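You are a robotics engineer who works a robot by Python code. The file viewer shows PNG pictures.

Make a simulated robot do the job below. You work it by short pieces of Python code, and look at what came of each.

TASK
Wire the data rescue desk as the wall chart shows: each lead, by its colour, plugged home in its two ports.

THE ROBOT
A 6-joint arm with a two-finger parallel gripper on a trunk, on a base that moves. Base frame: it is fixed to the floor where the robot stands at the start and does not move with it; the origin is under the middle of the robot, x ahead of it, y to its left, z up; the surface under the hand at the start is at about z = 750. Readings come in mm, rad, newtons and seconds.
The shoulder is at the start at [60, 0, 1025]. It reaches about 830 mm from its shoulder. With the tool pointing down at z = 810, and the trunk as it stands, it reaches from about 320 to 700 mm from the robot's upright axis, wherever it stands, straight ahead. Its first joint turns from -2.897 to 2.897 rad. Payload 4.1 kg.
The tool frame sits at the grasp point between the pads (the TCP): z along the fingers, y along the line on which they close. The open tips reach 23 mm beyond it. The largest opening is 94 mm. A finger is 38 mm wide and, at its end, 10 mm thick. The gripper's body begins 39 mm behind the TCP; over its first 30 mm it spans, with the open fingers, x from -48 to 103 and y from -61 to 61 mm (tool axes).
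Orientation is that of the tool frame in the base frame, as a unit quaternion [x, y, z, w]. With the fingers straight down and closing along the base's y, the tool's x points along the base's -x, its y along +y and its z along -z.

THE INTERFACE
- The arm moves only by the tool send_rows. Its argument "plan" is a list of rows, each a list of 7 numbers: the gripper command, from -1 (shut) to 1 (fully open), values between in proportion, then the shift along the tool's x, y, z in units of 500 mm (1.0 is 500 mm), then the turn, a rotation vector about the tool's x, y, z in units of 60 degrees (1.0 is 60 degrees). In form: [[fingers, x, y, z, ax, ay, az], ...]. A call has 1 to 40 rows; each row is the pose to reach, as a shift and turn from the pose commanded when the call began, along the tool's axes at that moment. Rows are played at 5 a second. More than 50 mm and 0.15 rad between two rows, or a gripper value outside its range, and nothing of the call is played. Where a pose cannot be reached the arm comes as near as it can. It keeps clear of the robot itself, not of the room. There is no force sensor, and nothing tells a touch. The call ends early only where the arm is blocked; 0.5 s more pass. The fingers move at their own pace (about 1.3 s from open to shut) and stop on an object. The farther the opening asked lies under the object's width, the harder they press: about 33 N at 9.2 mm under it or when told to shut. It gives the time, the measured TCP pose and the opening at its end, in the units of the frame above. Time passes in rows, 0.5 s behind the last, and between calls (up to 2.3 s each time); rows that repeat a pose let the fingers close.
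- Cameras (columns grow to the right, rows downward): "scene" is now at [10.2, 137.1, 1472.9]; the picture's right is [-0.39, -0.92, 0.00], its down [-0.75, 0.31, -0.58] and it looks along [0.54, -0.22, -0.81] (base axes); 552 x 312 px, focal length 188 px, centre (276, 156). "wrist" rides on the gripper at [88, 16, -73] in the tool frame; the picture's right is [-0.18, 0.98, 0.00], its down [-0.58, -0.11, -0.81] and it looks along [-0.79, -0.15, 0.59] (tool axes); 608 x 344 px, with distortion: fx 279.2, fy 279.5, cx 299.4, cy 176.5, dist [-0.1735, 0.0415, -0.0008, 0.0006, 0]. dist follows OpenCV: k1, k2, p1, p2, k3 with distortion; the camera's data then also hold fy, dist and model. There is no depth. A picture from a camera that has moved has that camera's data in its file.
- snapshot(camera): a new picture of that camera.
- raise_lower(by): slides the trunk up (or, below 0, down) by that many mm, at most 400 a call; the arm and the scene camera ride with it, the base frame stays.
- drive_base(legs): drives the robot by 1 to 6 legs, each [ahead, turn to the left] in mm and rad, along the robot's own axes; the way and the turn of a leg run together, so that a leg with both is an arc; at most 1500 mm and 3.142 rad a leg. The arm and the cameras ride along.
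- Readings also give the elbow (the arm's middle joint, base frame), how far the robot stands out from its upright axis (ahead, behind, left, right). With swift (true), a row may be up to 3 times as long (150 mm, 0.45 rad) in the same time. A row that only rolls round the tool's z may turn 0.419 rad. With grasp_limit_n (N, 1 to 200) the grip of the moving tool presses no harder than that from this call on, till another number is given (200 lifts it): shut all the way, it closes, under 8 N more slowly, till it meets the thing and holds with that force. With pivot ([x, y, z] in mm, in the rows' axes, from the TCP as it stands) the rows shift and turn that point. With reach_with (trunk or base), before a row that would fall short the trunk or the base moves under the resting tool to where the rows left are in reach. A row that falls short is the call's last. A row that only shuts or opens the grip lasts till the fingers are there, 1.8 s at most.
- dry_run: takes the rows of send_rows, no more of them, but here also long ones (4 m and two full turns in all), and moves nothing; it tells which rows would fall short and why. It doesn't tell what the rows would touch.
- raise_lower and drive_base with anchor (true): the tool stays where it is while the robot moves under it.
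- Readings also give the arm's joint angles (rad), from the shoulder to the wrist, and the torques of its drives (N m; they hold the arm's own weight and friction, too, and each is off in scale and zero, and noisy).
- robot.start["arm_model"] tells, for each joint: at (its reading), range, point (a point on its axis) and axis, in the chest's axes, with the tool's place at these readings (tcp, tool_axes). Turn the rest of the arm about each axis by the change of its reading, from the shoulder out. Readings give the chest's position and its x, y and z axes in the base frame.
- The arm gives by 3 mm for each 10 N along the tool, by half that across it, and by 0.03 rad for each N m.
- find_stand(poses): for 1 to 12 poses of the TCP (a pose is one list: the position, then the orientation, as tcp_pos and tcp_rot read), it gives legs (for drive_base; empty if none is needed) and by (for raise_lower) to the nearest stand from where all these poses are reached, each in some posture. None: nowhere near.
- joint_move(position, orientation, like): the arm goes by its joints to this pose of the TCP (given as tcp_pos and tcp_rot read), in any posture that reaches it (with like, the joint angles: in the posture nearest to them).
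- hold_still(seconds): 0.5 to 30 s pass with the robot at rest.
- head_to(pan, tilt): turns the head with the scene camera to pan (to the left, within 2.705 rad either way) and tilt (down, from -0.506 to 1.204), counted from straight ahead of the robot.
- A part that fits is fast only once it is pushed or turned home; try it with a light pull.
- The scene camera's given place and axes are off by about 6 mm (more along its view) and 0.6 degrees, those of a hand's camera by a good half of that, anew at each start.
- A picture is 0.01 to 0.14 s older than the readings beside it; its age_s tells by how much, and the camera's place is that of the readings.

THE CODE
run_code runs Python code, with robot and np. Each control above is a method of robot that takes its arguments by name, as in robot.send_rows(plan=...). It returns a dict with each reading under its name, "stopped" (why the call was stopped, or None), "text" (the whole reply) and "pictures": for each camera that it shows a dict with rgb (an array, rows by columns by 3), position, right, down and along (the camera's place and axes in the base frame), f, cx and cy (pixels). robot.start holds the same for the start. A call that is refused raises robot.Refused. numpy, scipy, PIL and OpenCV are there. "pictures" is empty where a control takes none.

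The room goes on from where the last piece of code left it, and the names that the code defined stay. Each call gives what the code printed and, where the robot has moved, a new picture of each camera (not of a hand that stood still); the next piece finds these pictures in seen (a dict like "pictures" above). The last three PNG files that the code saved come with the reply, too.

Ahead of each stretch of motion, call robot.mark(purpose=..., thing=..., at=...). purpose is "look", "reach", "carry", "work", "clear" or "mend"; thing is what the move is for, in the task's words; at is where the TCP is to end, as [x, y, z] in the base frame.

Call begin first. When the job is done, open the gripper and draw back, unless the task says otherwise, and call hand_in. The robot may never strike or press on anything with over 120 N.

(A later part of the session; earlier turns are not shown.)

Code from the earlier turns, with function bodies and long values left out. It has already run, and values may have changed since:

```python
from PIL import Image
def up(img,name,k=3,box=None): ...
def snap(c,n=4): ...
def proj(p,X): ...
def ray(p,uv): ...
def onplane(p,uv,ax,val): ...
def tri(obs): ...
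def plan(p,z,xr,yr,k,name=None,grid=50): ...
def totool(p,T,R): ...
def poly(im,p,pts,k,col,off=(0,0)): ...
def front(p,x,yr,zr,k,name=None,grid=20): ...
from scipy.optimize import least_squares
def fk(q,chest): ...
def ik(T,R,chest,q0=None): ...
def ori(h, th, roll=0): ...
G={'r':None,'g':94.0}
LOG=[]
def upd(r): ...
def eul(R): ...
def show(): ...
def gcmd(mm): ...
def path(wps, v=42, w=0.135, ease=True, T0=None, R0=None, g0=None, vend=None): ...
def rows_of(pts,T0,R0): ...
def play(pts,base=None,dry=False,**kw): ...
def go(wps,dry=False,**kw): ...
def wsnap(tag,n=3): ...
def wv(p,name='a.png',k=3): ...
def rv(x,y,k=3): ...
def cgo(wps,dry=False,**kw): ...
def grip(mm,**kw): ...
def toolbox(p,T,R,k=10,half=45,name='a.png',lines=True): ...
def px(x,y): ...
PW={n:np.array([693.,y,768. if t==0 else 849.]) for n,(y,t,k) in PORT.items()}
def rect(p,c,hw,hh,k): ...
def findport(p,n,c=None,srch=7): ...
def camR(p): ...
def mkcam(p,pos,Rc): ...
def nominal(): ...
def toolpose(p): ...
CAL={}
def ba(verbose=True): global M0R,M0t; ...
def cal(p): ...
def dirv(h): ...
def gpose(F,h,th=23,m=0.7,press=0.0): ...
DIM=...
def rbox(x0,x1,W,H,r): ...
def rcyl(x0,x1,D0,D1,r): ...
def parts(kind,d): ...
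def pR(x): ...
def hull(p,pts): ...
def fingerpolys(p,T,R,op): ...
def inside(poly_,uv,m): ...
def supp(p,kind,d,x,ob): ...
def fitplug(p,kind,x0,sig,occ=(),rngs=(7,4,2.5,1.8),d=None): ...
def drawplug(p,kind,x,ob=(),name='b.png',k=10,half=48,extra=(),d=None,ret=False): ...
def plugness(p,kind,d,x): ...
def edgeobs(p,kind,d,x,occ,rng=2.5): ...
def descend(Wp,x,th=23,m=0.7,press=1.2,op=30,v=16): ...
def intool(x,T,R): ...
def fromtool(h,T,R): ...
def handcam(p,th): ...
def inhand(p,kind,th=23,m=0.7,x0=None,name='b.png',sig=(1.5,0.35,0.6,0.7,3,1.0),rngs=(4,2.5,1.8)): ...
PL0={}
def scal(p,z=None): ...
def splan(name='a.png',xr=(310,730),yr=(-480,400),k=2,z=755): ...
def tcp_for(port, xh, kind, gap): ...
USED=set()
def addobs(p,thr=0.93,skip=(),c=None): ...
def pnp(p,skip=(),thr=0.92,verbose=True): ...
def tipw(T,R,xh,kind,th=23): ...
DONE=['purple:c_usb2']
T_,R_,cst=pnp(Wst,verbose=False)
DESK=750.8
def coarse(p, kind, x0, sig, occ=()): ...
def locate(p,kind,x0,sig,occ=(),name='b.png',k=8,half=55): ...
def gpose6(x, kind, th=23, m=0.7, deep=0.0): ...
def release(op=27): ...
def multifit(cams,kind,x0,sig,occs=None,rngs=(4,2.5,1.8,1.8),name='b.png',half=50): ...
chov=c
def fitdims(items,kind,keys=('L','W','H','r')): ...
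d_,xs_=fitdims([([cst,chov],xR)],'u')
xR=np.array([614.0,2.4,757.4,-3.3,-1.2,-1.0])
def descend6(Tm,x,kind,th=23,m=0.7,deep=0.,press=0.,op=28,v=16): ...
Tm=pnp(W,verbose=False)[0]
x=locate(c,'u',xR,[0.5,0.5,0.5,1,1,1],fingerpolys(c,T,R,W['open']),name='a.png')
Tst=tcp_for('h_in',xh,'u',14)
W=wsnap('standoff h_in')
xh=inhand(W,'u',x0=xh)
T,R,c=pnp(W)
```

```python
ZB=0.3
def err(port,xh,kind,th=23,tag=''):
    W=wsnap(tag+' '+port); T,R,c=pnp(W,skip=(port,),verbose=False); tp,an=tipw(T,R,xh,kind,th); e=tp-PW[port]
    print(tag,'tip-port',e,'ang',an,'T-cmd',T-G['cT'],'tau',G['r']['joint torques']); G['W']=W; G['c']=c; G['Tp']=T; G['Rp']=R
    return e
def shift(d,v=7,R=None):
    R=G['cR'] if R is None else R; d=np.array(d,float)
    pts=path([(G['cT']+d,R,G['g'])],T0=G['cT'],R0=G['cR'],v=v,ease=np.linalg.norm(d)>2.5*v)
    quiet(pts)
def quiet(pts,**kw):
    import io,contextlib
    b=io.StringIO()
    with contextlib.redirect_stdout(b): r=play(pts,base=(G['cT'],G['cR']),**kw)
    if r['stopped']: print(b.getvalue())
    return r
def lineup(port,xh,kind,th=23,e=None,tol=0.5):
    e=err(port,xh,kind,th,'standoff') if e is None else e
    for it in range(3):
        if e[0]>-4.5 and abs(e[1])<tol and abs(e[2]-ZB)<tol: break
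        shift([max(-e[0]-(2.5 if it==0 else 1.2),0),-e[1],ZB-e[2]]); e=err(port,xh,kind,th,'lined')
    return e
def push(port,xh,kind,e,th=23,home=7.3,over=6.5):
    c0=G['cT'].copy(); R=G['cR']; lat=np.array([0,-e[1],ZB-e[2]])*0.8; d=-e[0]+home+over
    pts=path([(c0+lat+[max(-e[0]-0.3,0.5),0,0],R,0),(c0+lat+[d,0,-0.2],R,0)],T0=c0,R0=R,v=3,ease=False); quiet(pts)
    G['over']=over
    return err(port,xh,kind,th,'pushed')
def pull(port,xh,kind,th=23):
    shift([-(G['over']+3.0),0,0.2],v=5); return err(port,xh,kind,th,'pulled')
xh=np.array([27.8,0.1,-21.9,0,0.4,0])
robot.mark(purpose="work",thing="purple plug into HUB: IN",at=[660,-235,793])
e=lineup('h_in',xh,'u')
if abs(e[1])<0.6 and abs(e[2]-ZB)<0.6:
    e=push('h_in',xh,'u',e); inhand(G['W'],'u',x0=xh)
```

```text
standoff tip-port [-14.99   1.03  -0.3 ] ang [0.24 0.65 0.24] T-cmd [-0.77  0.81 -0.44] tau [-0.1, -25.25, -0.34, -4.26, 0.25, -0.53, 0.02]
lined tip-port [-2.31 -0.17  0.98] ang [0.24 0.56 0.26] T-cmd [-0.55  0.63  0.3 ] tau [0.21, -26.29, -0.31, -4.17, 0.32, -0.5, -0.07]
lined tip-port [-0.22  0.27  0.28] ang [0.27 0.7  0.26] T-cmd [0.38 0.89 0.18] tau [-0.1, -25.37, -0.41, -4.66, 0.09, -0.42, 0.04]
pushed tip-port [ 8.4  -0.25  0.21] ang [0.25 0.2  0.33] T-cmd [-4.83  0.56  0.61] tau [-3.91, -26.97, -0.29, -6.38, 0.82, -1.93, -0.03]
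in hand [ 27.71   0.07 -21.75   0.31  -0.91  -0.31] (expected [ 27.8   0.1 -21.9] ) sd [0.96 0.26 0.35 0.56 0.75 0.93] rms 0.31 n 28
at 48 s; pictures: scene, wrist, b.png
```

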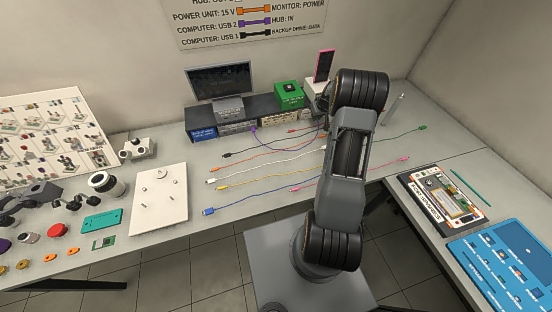

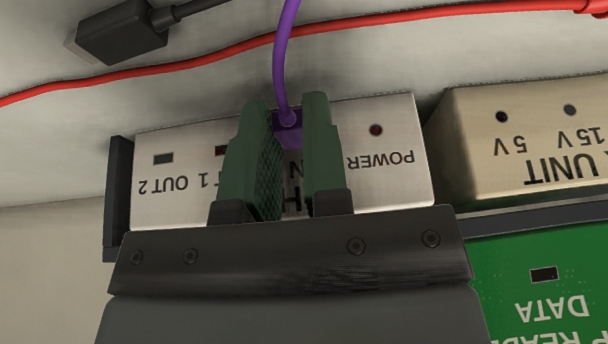

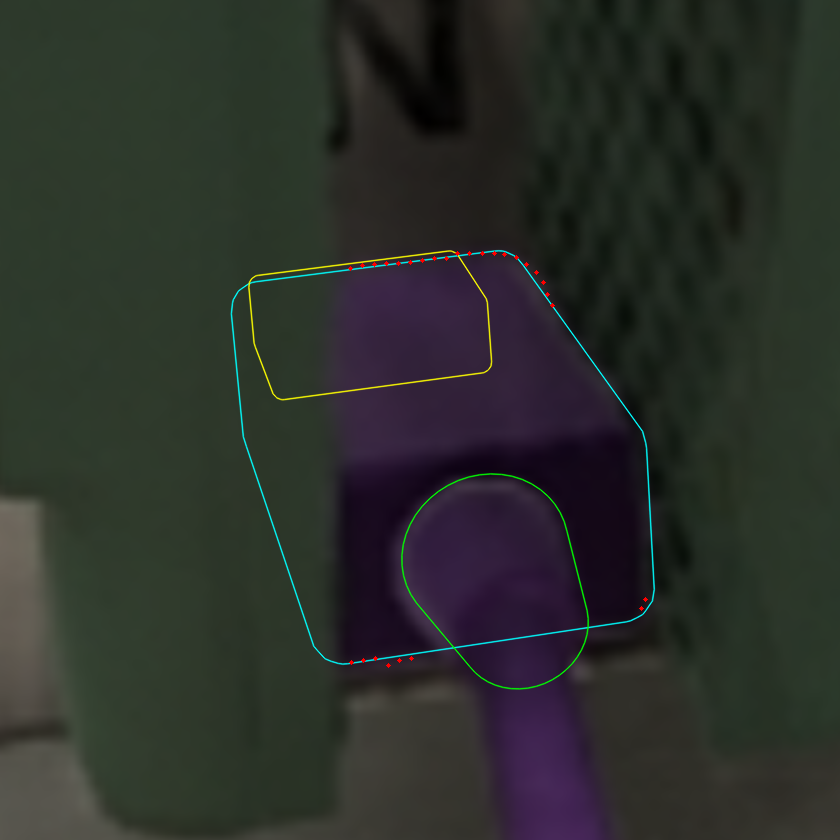

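```python
shift([3,0,0],v=3); e=err('h_in',xh,'u',tag='pressed')
shift([-9.7,0,0.2],v=5); e=err('h_in',xh,'u',tag='pulled')
```

```text
pressed tip-port [ 8.55 -0.25  0.16] ang [ 0.21 -0.21  0.44] T-cmd [-7.53  0.55  0.82] tau [-5.65, -28.33, -0.36, -8.28, 1.49, -3.55, 0.02]
pulled tip-port [ 8.49 -0.23  0.24] ang [0.07 0.49 0.16] T-cmd [1.84 0.76 0.27] tau [-0.56, -25.3, -0.16, -4.04, 0.07, 0.22, -0.04]
at 49 s; pictures: scene, wrist
```

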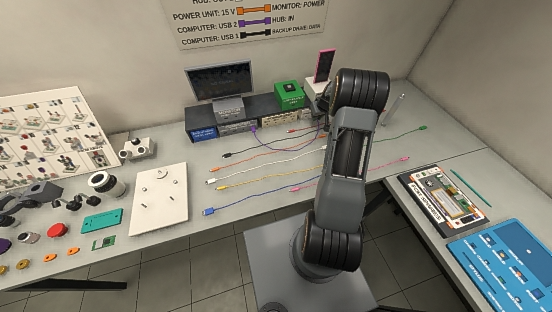

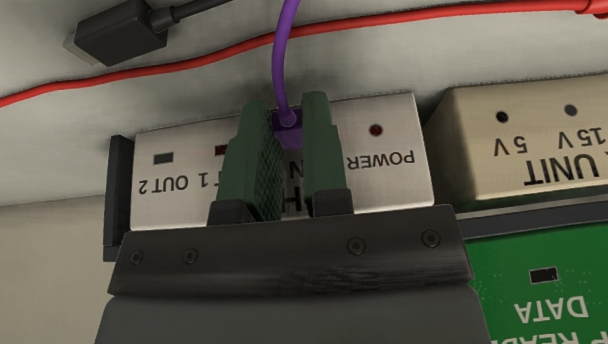

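```python
USED.add('h_in'); DONE.append('purple:h_in')
i,got=addobs([p for p in LOG if p['tag']=='standoff h_in'][0],skip=('h_in',)); i,got2=addobs([p for p in LOG if p['tag']=='hover purple R'][0]); s=ba()
def letgo(thing,op=27):
    robot.mark(purpose="clear",thing=thing,at=list(G['cT']+[-16,0,28]))
    quiet([(G['cT'],G['cR'],op)])
    return (G['cT']+[-16,0,28],G['cR'],op)
def hoverpose(x,kind,th=23,up=40):
    T,R=gpose6(np.array(x,float),kind,th); return T+[0,0,up]-3*dirv(x[3]),R
w0=letgo("purple plug in HUB: IN")
x=PL0['blackL'].copy(); Th,Rh=hoverpose(x,'u')
robot.mark(purpose="reach",thing="black lead, left plug",at=list(Th-[0,0,40]))
cgo([w0,([605,-170,865],ori(15,23),28),([580,80,860],ori(75,23),30),(Th,Rh,32)],v=44)
W=wsnap('hover black L'); wv(W,'c.png'); c=cal(W); T,R=toolpose(W)
x=locate(c,'u',np.r_[x[:2],DESK+4.95,x[3],0,0],[4,4,0.3,5,0.3,0.3],fingerpolys(c,T,R,W['open']))
splan()
```

```text
mount [ 90.17  19.35 -73.33] [ 2.28  2.32 -0.32 -4.52 -0.59 -9.88] sd [0.44 0.2  0.7  0.68 1.45 1.16]
face [-4.43  0.5  -0.04  1.6   1.72] [0.55 1.32 0.21 0.67 0.66] fing [-0.48 -0.15  1.2 ]
rms 0.033 0.38 pose corr rms [0.22 0.19 0.21 0.47 0.24 0.7 ]
t 53.4 tcp [578.2, 185.4, 819.3] h/tilt/roll [92.05 23.02 -0.09] open 32.3 q [-0.258, 0.534, 0.0, 1.808, 0.565, 0.791, -1.751] chest [79.2, -0.4, 939.8] stopped None
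plug [577.1  212.65 755.65  93.09  -0.08  -0.01] sd [0.08 0.4  0.28 0.28 0.28 0.28] rms 0.21 n 104
at 53 s; pictures: scene, wrist, c.png, b.png, a.png
```

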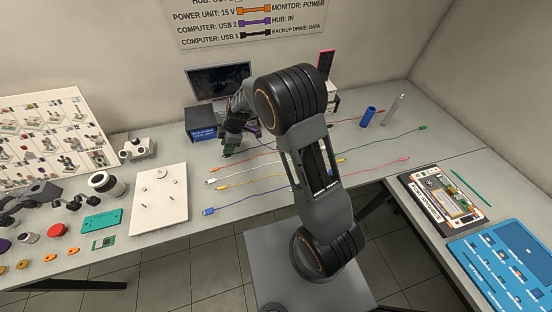

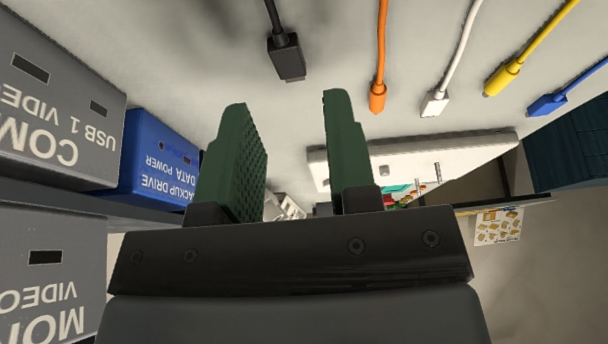

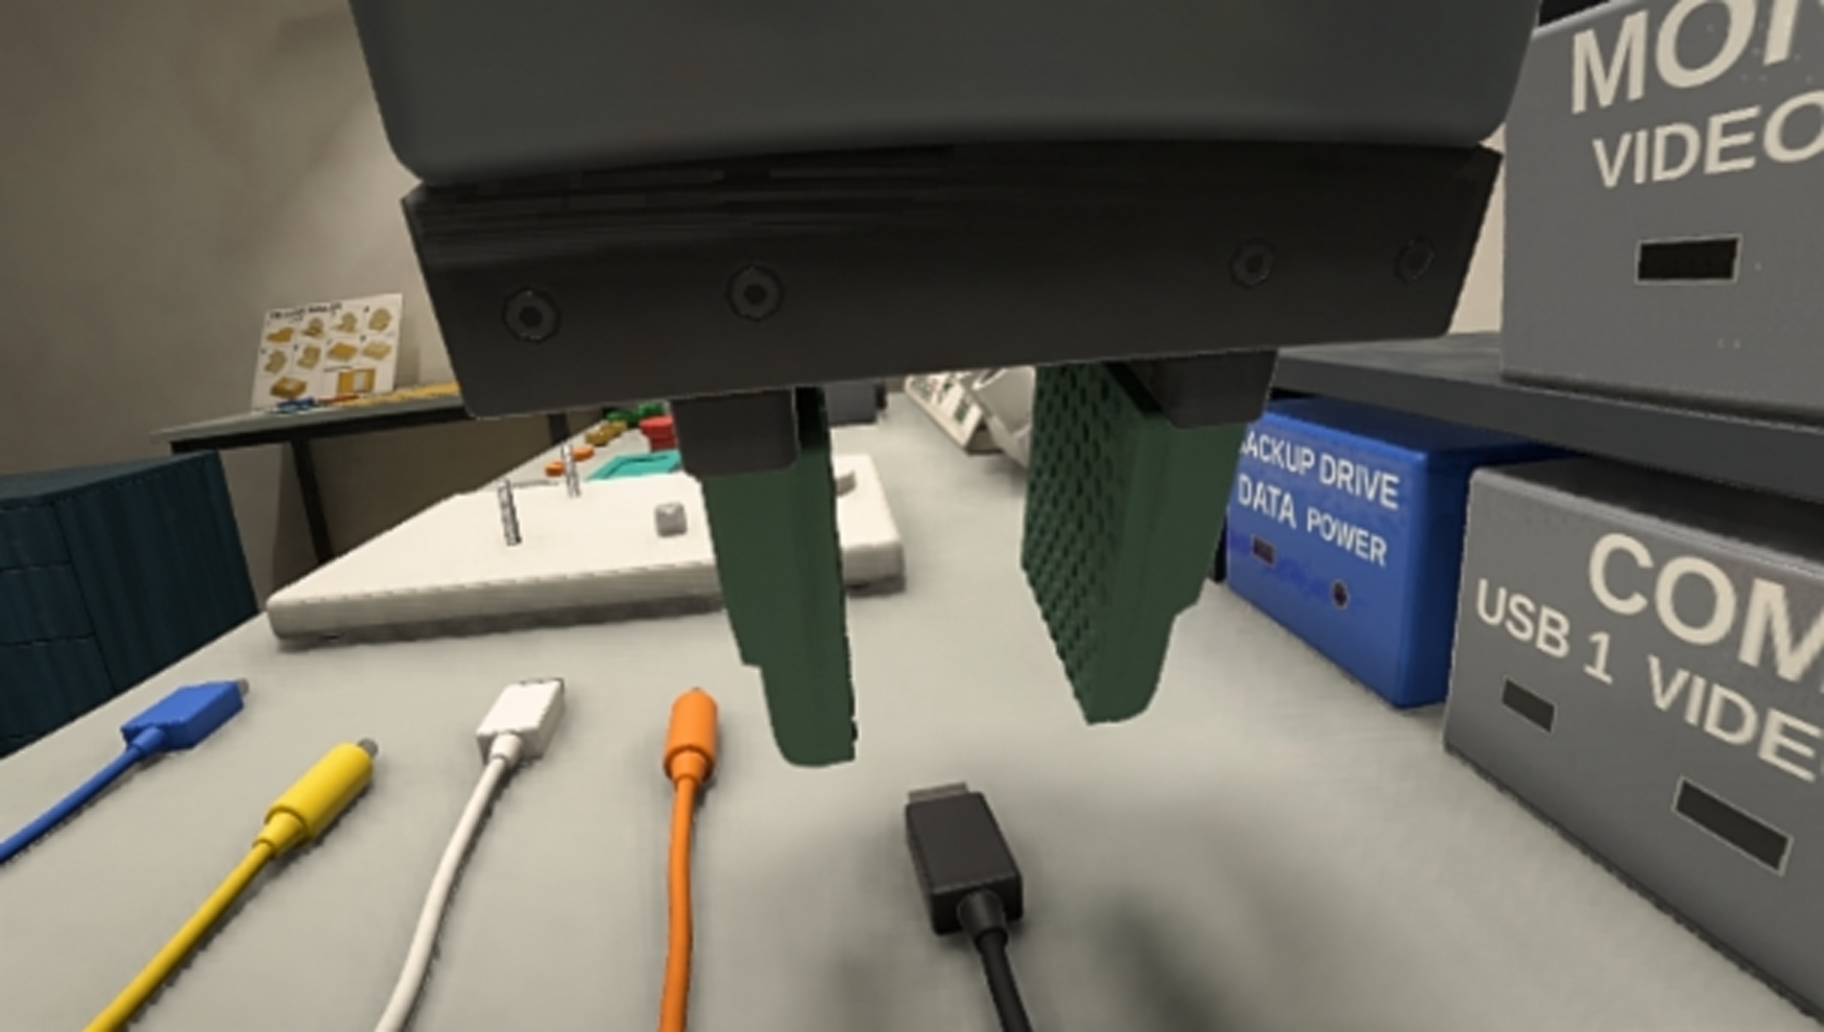

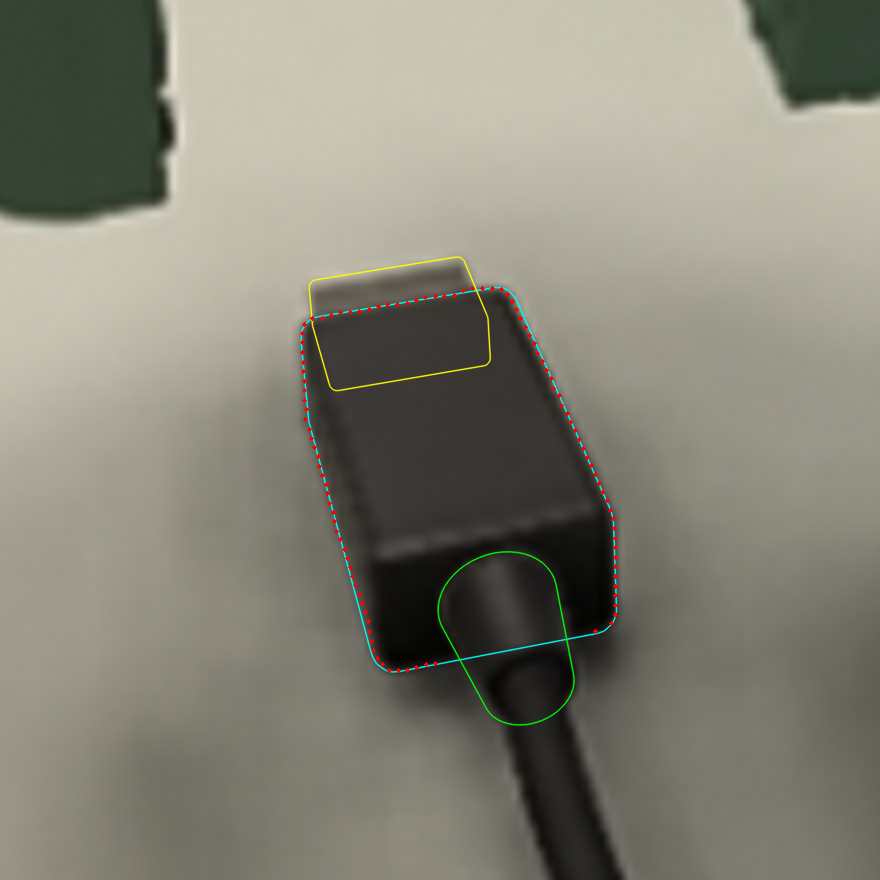

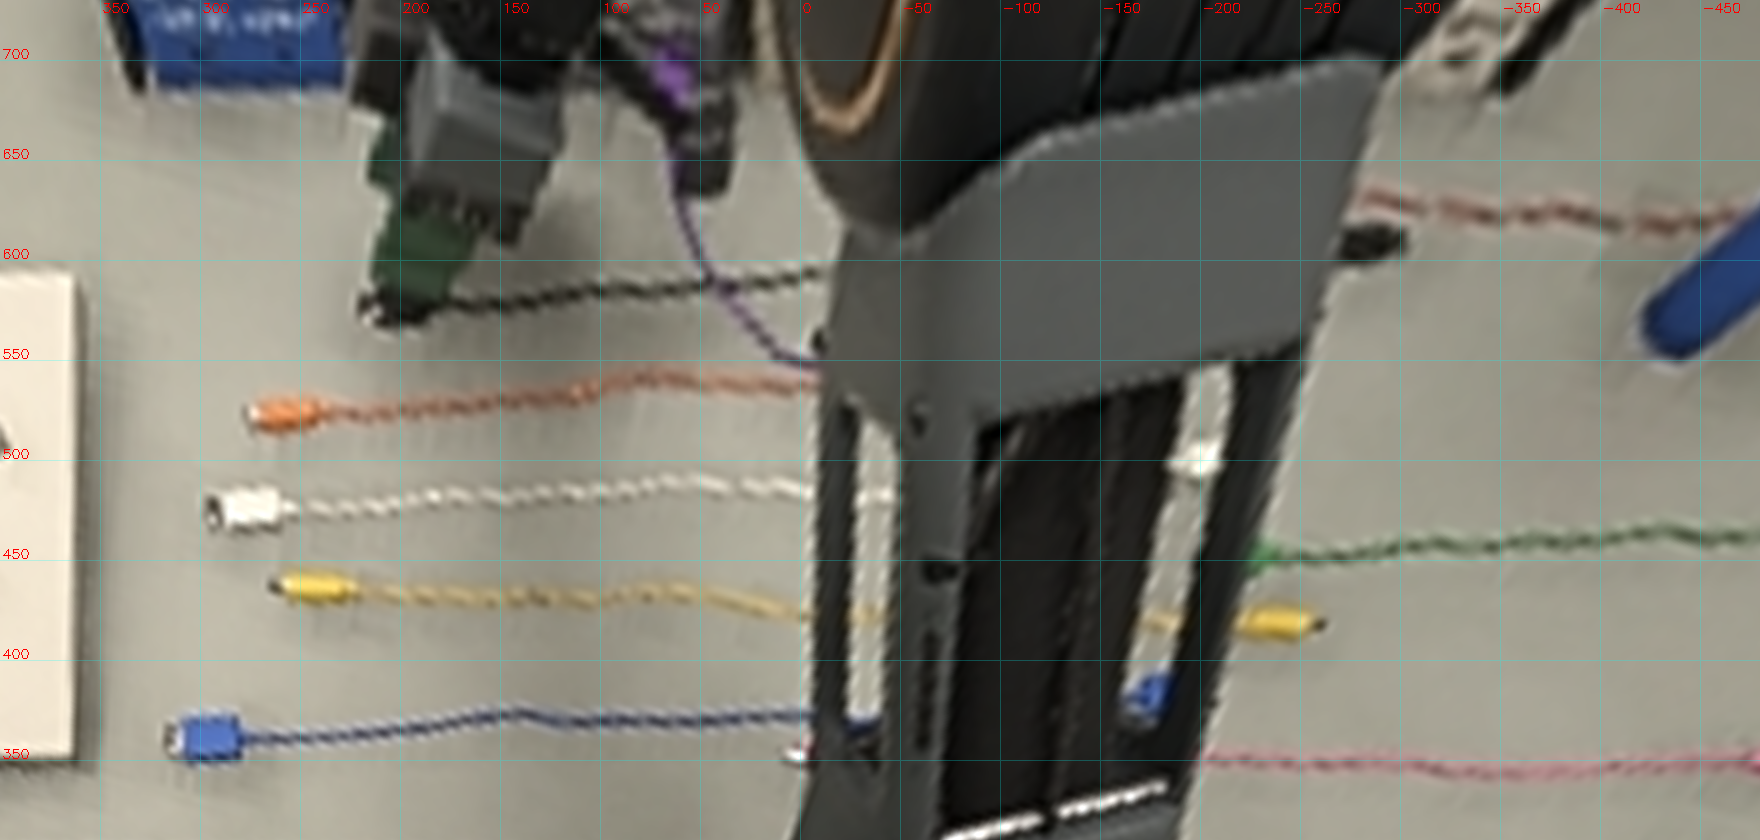

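```python
Whov=W; xB=x.copy()
ix={p['tag']:j for j,p in enumerate(LOG)}
cams=[CAL['cams'][ix[t]] for t in('standoff h_in','rod','prerod')]
xb=multifit(cams[:2],'u',[609.5,-296,756,-87,0,0],[3,3,3,4,1,1],name='a.png')
cams=[CAL['cams'][ix['hover purple R']],pnp(LOG[ix['at purple R']],verbose=False)[2]]
xr=locate(cams[0],'b',[627,-87,757,88,0,0],[4,4,0.5,5,0.5,0.01],name=None)
xr=multifit(cams,'b',xr,[3,3,1,4,1,0.01],name=None)
d_,xs_=fitdims([(cams,xr),([cal(Whov)],locate(cal(Whov),'b',[522,272,757,91,0,0],[3,3,0.3,4,0.3,0.01],name=None))],'b',('L','W','r'))
Image.fromarray(np.hstack([drawplug(cams[1],'b',xs_[0],d=d_,ret=True,half=35),drawplug(cal(Whov),'b',xs_[1],d=d_,ret=True,half=35)])).save('b.png')
```

```text
Traceback (most recent call last):
  File "code42", line 4, in <module>
    cams=[CAL['cams'][ix[t]] for t in('standoff h_in','rod','prerod')]
          ~~~~~~~~~~~^^^^^^^
KeyError: 21
at 53 s; pictures: none, as the robot has not moved
```

```python
ix={}
for j,p in enumerate(LOG): ix.setdefault(p['tag'],j)
cams=[CAL['cams'][ix[t]] for t in('standoff h_in','rod','prerod')]
xb=multifit(cams[:2],'u',[609.5,-296,756,-87,0,0],[3,3,3,4,1,1],name='a.png')
cams=[CAL['cams'][ix['hover purple R']],pnp(LOG[ix['at purple R']],verbose=False)[2]]
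xr=locate(cams[0],'b',[627,-87,757,88,0,0],[4,4,0.5,5,0.5,0.01],name=None)
xr=multifit(cams,'b',xr,[3,3,1,4,1,0.01],name=None)
d_,xs_=fitdims([(cams,xr),([cal(Whov)],locate(cal(Whov),'b',[522,272,757,91,0,0],[3,3,0.3,4,0.3,0.01],name=None))],'b',('L','W','r'))
Image.fromarray(np.hstack([drawplug(cams[1],'b',xs_[0],d=d_,ret=True,half=35),drawplug(cal(Whov),'b',xs_[1],d=d_,ret=True,half=35)])).save('b.png')
```

```text
plug [ 610.92 -295.45  754.66  -86.66    0.3    -0.32] sd [0.22 0.2  0.22 0.32 0.27 0.56] rms [np.float64(0.28), np.float64(0.67)]
plug [626.36 -84.26 756.73  91.32   0.12  -0.  ] sd [0.85 0.67 0.46 1.01 0.47 0.01] rms 0.72 n 71
plug [628.54 -85.89 755.66  90.21   0.65  -0.  ] sd [0.53 0.38 0.24 1.05 0.5  0.01] rms [np.float64(0.62), np.float64(0.71)]
plug [521.73 268.17 756.86  94.27  -0.01   0.  ] sd [0.22 0.74 0.29 0.48 0.29 0.01] rms 0.35 n 58
{'L': 26.22, 'W': 11.1, 'r': 0.69} [array([629.15, -85.57, 755.59,  85.5 ,  -2.13,  -2.24]), array([522.13, 266.08, 758.17,  94.25,   2.43,   0.84])] 0.6003184163794835
at 53 s; pictures: a.png, b.png
```

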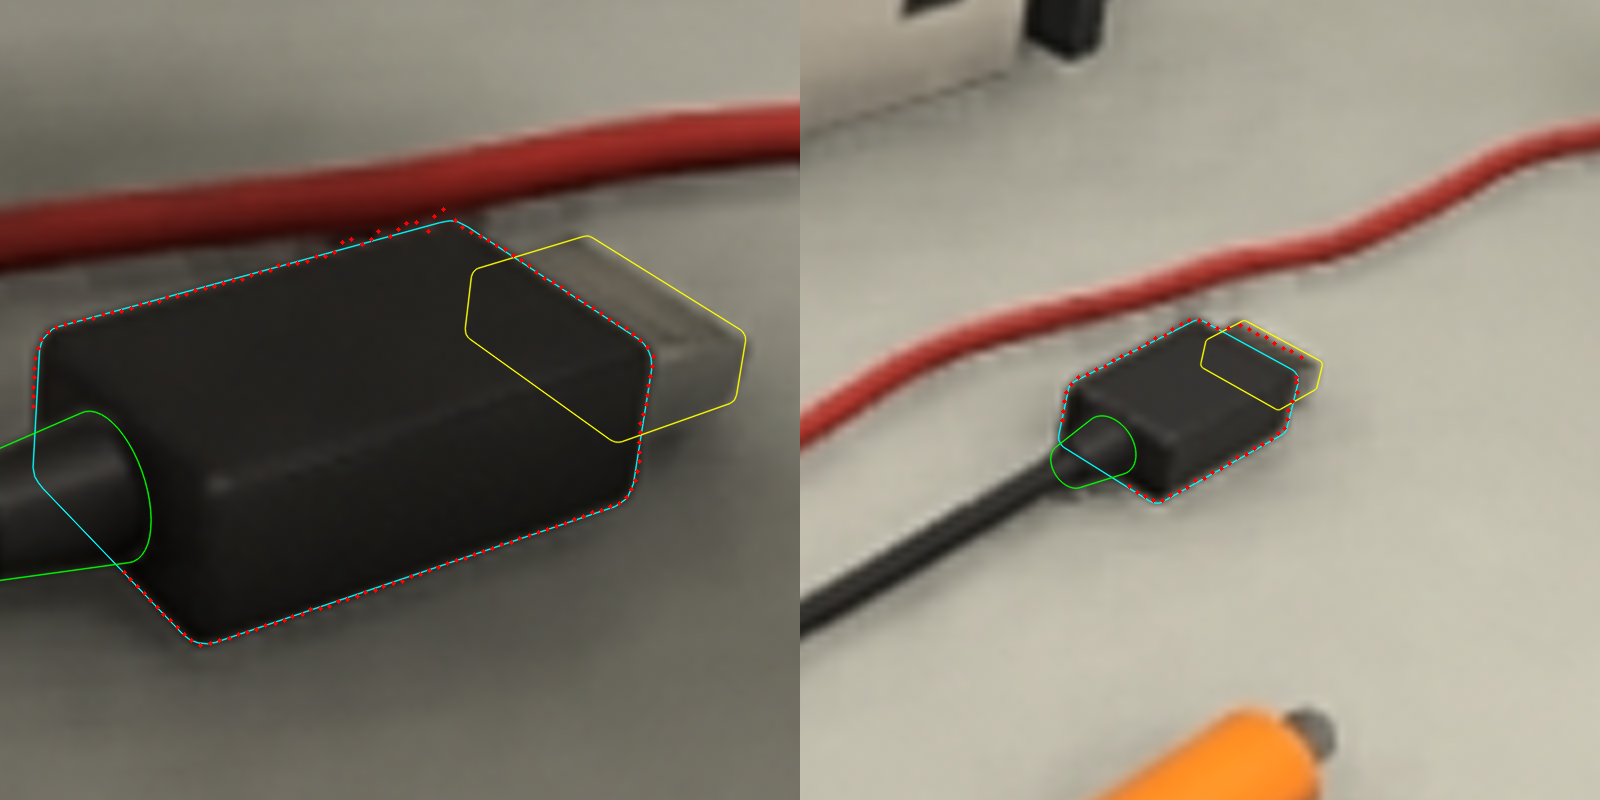

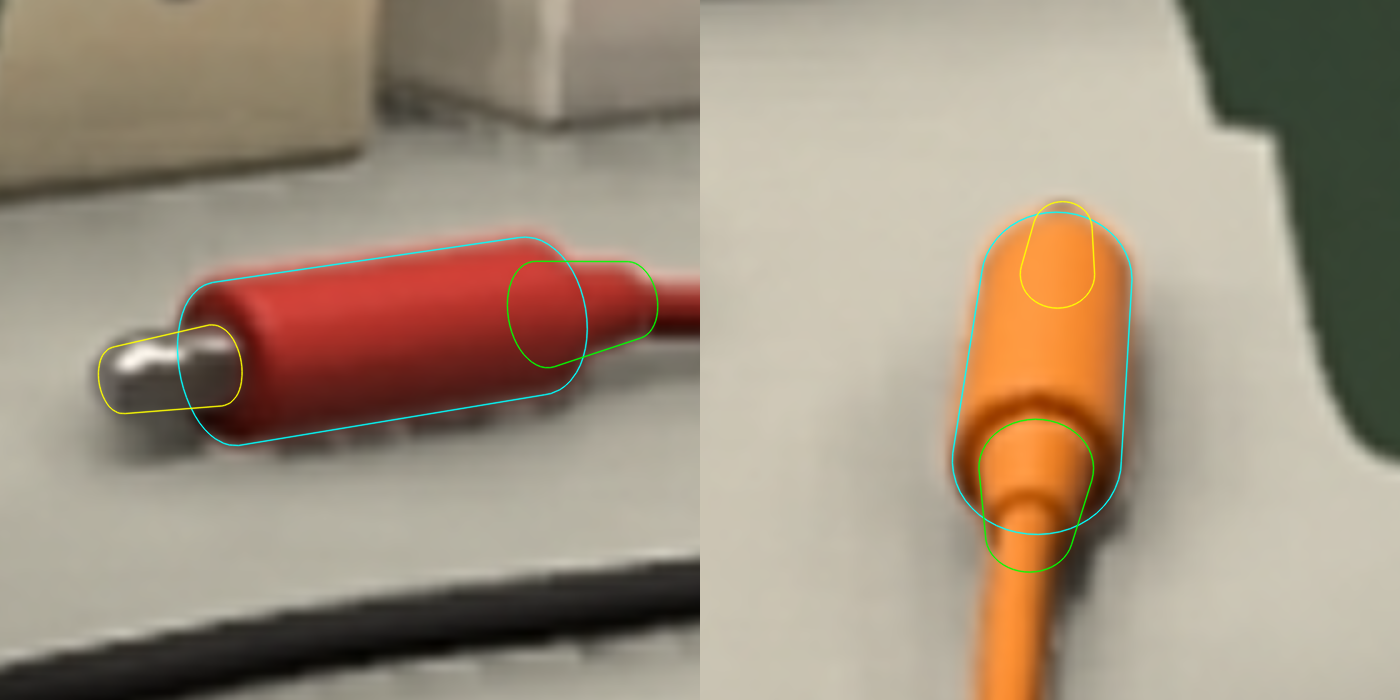

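```python
DESK=750.0
DIM['b'].update(L=27.2,W=11.2,H=11.2,r=0.9,tl=8.0,tw=5.4,th=5.4)
def flat(x,kind): return np.r_[x[:2],DESK+DIM[kind]['H']/2,x[3],0,0]
def pick(Wh,x,kind,th=23,m=0.7,op=28,press=1.0,deep=0.,T=None):
    Tm=toolpose(Wh)[0] if T is None else T
    Tg,Rg=gpose6(x,kind,th,m,deep); e=G['cT']-Tm; Tc=Tg+e-[0,0,press]; mid=Tc+[0,0,0.4*(G['cT'][2]-Tc[2])]
    quiet(path([(mid,Rg,op),(Tc,Rg,op)],T0=G['cT'],R0=G['cR'],v=16))
    W=wsnap('down',2); T,R=toolpose(W); c=cal(W)
    xd,sd,r,ob=fitplug(c,kind,x,[1.0,1.0,0.5,3,0.7,0.7] ,fingerpolys(c,T,R,W['open']),(4,2.5,1.8))
    rel=ori(0,th)@R.T@(xd[:3]-T); print('down: T',T,'target',Tg,'plug',xd,'rel',rel,'rms %.2f'%r.std(),G['r']['joint torques'])
    G['imd']=drawplug(c,kind,xd,ob,half=42,k=8,ret=True)
    return rel
def close(kind,rel,th=23,sig=(0.6,0.3,0.6,0.7,2,0.7)):
    quiet([(G['cT'],G['cR'],0)]); W=wsnap('grip'); print('opening',W['open'])
    xh=inhand(W,kind,th,x0=np.r_[rel[0],0.1,rel[2],0,0,0],name=None,sig=sig); c,_=handcam(W,th)
    Image.fromarray(np.hstack([G['imd'],drawplug(c,kind,xh,half=42,k=8,ret=True)])).save('b.png'); G['Wg']=W
    return xh
c=cal(Whov); T,R=toolpose(Whov)
x=locate(c,'u',flat(xB,'u'),[3,3,0.3,3,0.3,0.3],fingerpolys(c,T,R,Whov['open']),name=None)
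rel=pick(Whov,flat(x,'u'),'u'); xh=close('u',rel)
robot.mark(purpose="carry",thing="black lead to BACKUP DRIVE: DATA",at=[560,420,960])
cgo([(G['cT']+[0,15,25],ori(92,23),0),([570,320,860],ori(92,23),0),([555,420,960],ori(92,23),0)],v=32)
splan()
```

```text
plug [577.1  213.56 755.    93.52   0.05  -0.03] sd [0.08 0.38 0.27 0.27 0.27 0.28] rms 0.15 n 106
down: T [577.   185.4  778.49] target [578.77 186.44 778.6 ] plug [576.04 213.77 754.55  93.98   0.42  -0.13] rel [ 28.36  -0.8  -23.95] rms 0.56 [0.22, -21.64, -0.29, -3.71, 0.23, -0.26, -0.01]
opening 14.7
in hand [ 28.42   0.15 -23.86   0.02   0.31  -0.1 ] (expected [ 28.36   0.1  -23.95] ) sd [0.53 0.16 0.23 0.45 0.62 0.64] rms 0.43 n 39
t 58.6 tcp [552.9, 420.7, 962.8] h/tilt/roll [92.15 22.92 -0.02] open 14.7 q [-0.7, 0.62, 0.0, 1.204, 0.353, 1.091, -1.037] chest [78.1, -0.4, 941.5] stopped None
at 59 s; pictures: scene, wrist, b.png, a.png
```

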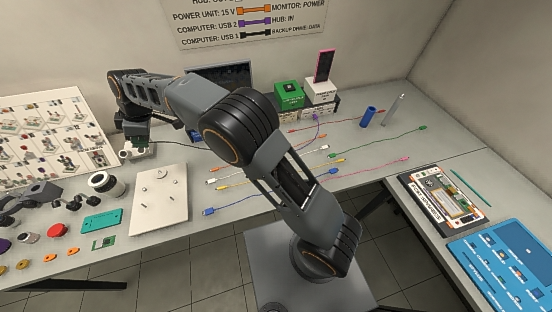

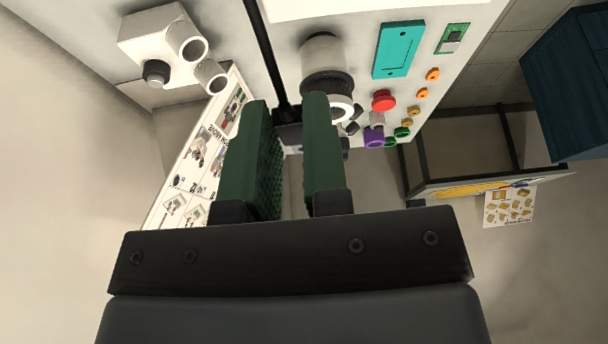

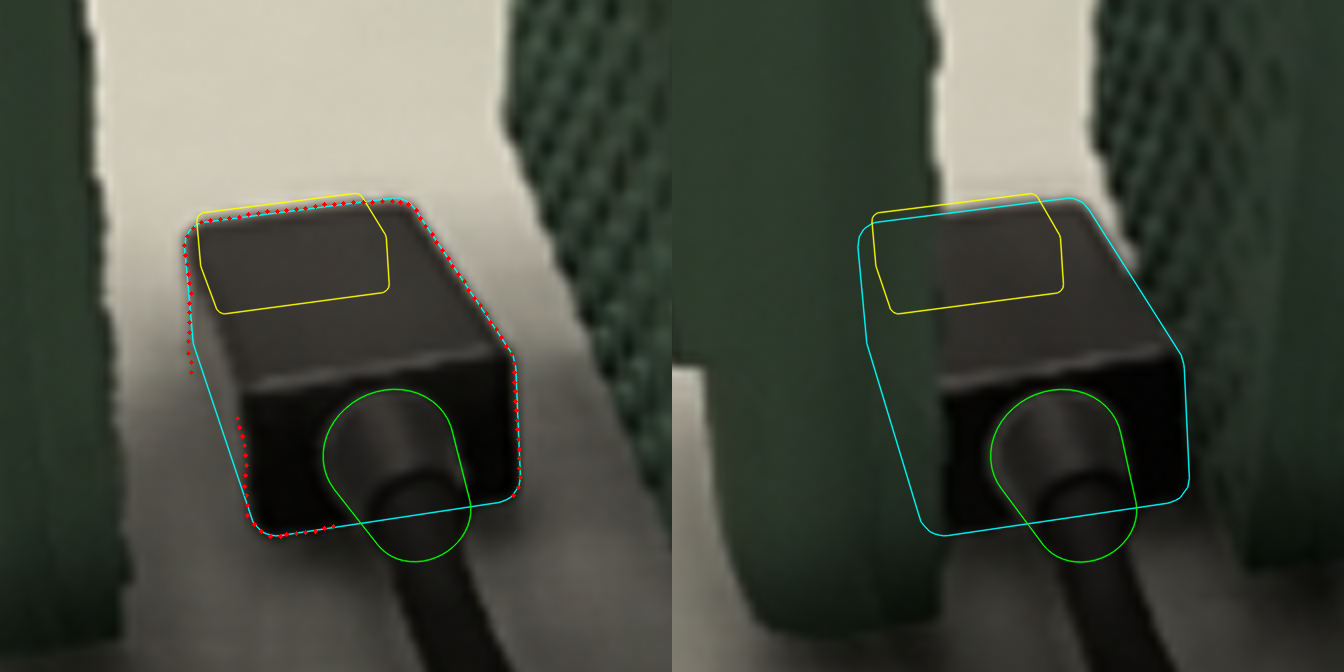

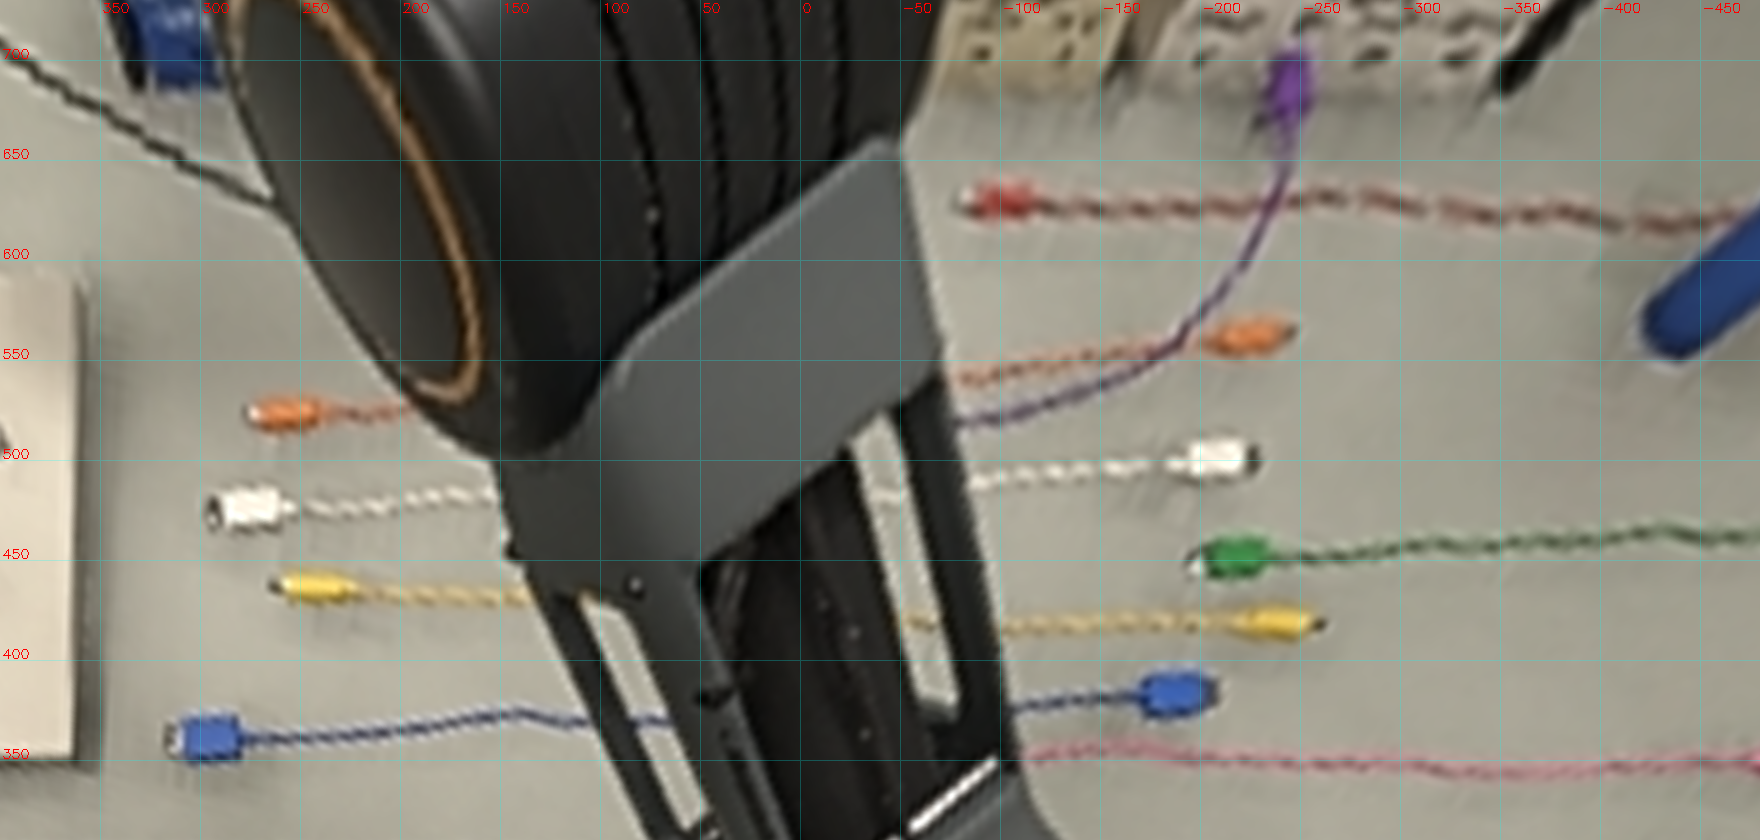

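```python
xhB=xh.copy()
print(G['r']['joint torques'])
cgo([([550,450,1055],ori(88,23),0)],v=28)
print(G['r']['joint torques'])
S=splan(); up(S['rgb'],'c.png',5,(110,40,400,220))
```

```text
[0.64, -27.08, -0.29, -5.05, 0.55, -0.45, -0.06]
t 60.4 tcp [548.8, 452.0, 1055.5] h/tilt/roll [88.39 23.34 -0.16] open 14.7 q [-0.752, 0.686, 0.0, 0.817, 0.288, 1.354, -0.813] chest [78.2, -0.4, 941.5] stopped None
[0.54, -28.07, -0.15, -4.97, 0.49, -0.51, -0.06]
at 61 s; pictures: scene, wrist, a.png, c.png
```

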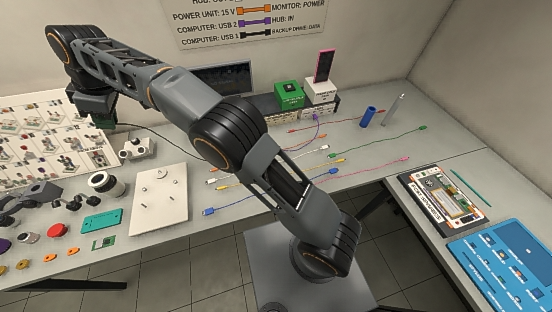

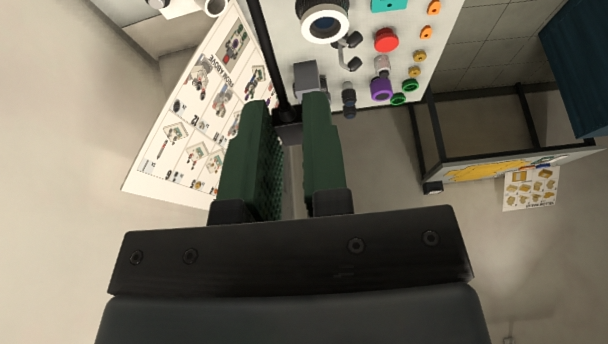

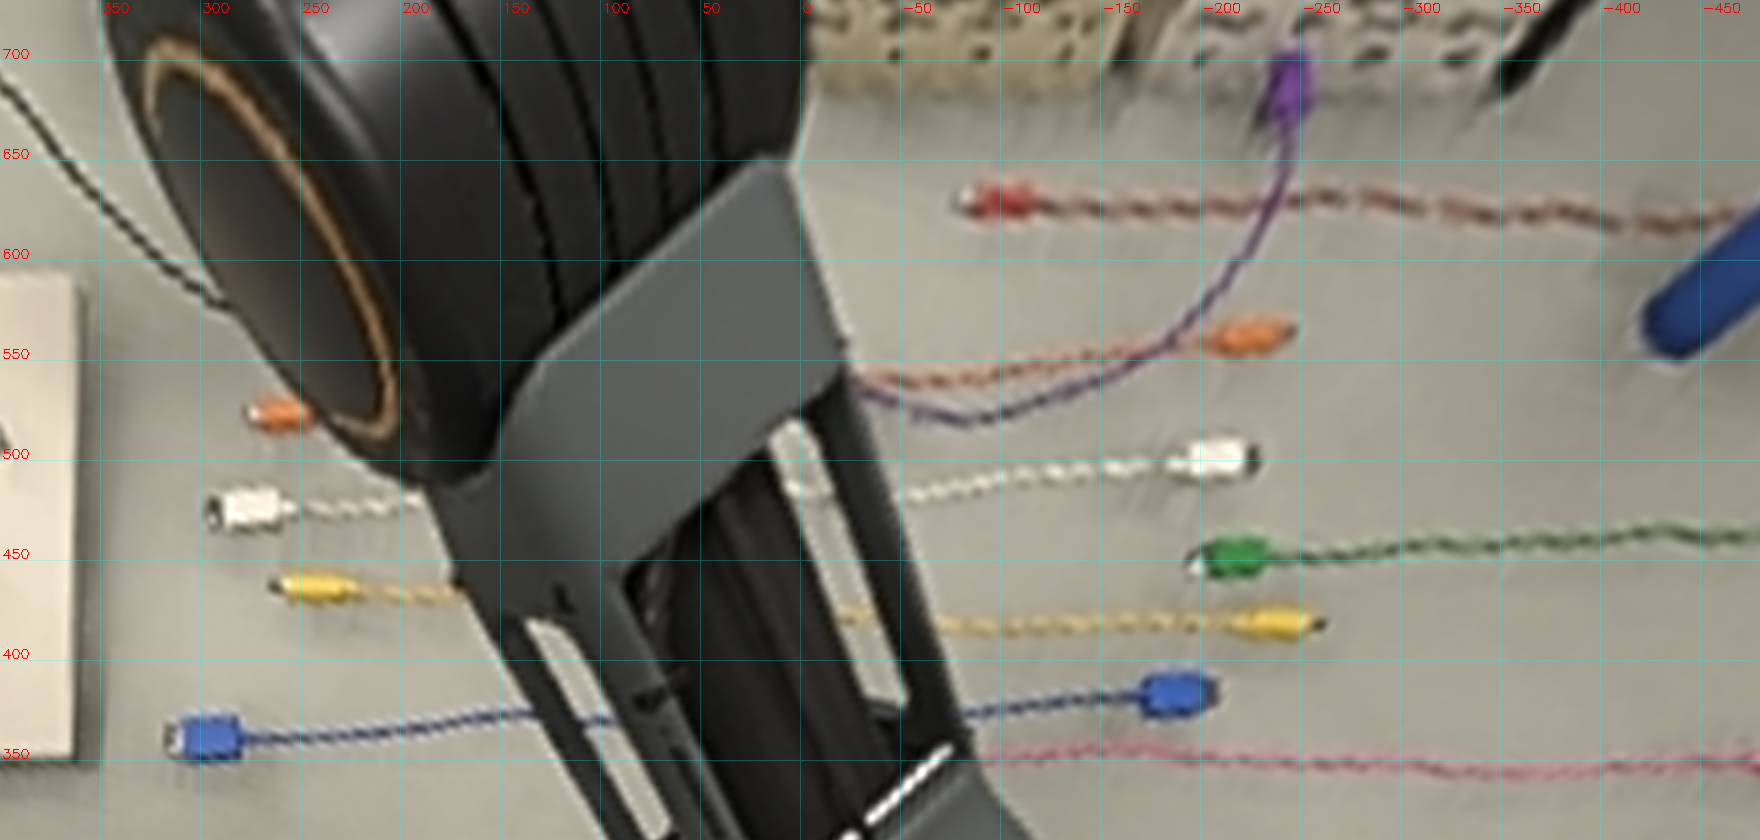

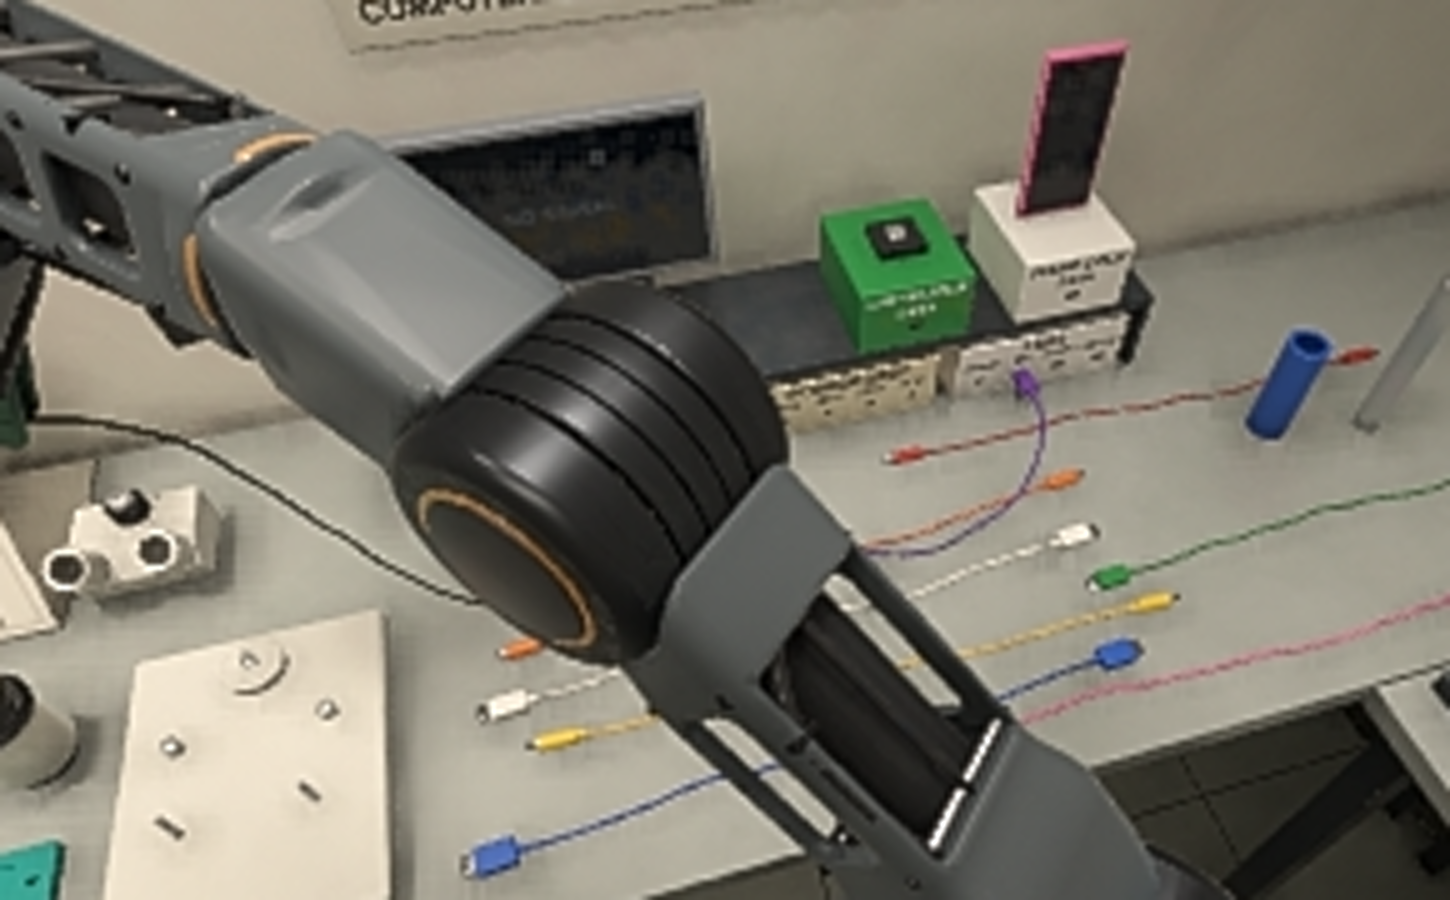

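```python
xh=xhB
def final(port,xh,kind,th=23,gap=8):
    Tst=tcp_for(port,xh,kind,gap); return [(Tst+[-16,0,2],ori(0,th),0),(Tst,ori(0,th),0)]
wp=[([565,395,940],ori(48,23),0),([595,325,835],ori(10,23),0)]+final('bk_data',xh,'u')
robot.mark(purpose="carry",thing="black lead to BACKUP DRIVE: DATA",at=list(wp[-1][0]))
cgo(wp,v=36)
e=err('bk_data',xh,'u',tag='standoff'); pnp(G['W']); inhand(G['W'],'u',x0=xh,sig=(0.6,0.3,0.6,0.7,2,0.7)); wv(G['W'],'c.png')
S=splan()
```

```text
t 63.7 tcp [645.2, 298.8, 795.6] h/tilt/roll [ 0.09 22.96 -0.14] open 14.7 q [-0.6, 0.768, 0.0, 1.473, -0.405, 0.602, 0.897] chest [78.3, -0.3, 941.5] stopped None
standoff tip-port [-7.04  1.4   1.  ] ang [ 0.14  0.38 -0.22] T-cmd [0.93 1.37 0.95] tau [0.07, -27.8, -0.32, -4.22, -0.38, -0.49, 0.03]
pnp ['c_usb1', 'c_vid', 'c_pow', 'm_pow'] corr [ 0.09  0.12  0.49  0.84 -0.54  0.36] rms 0.09 T [644.93 299.05 796.37] eul [ 0.12 23.07 -0.11] T-cmd [0.93 1.37 0.95]
in hand [ 28.1   -0.24 -24.08   0.31  -0.47  -0.19] (expected [ 28.42   0.15 -23.86] ) sd [0.55 0.22 0.24 0.61 0.63 0.6 ] rms 0.91 n 23
at 64 s; pictures: scene, wrist, b.png, c.png, a.png
```

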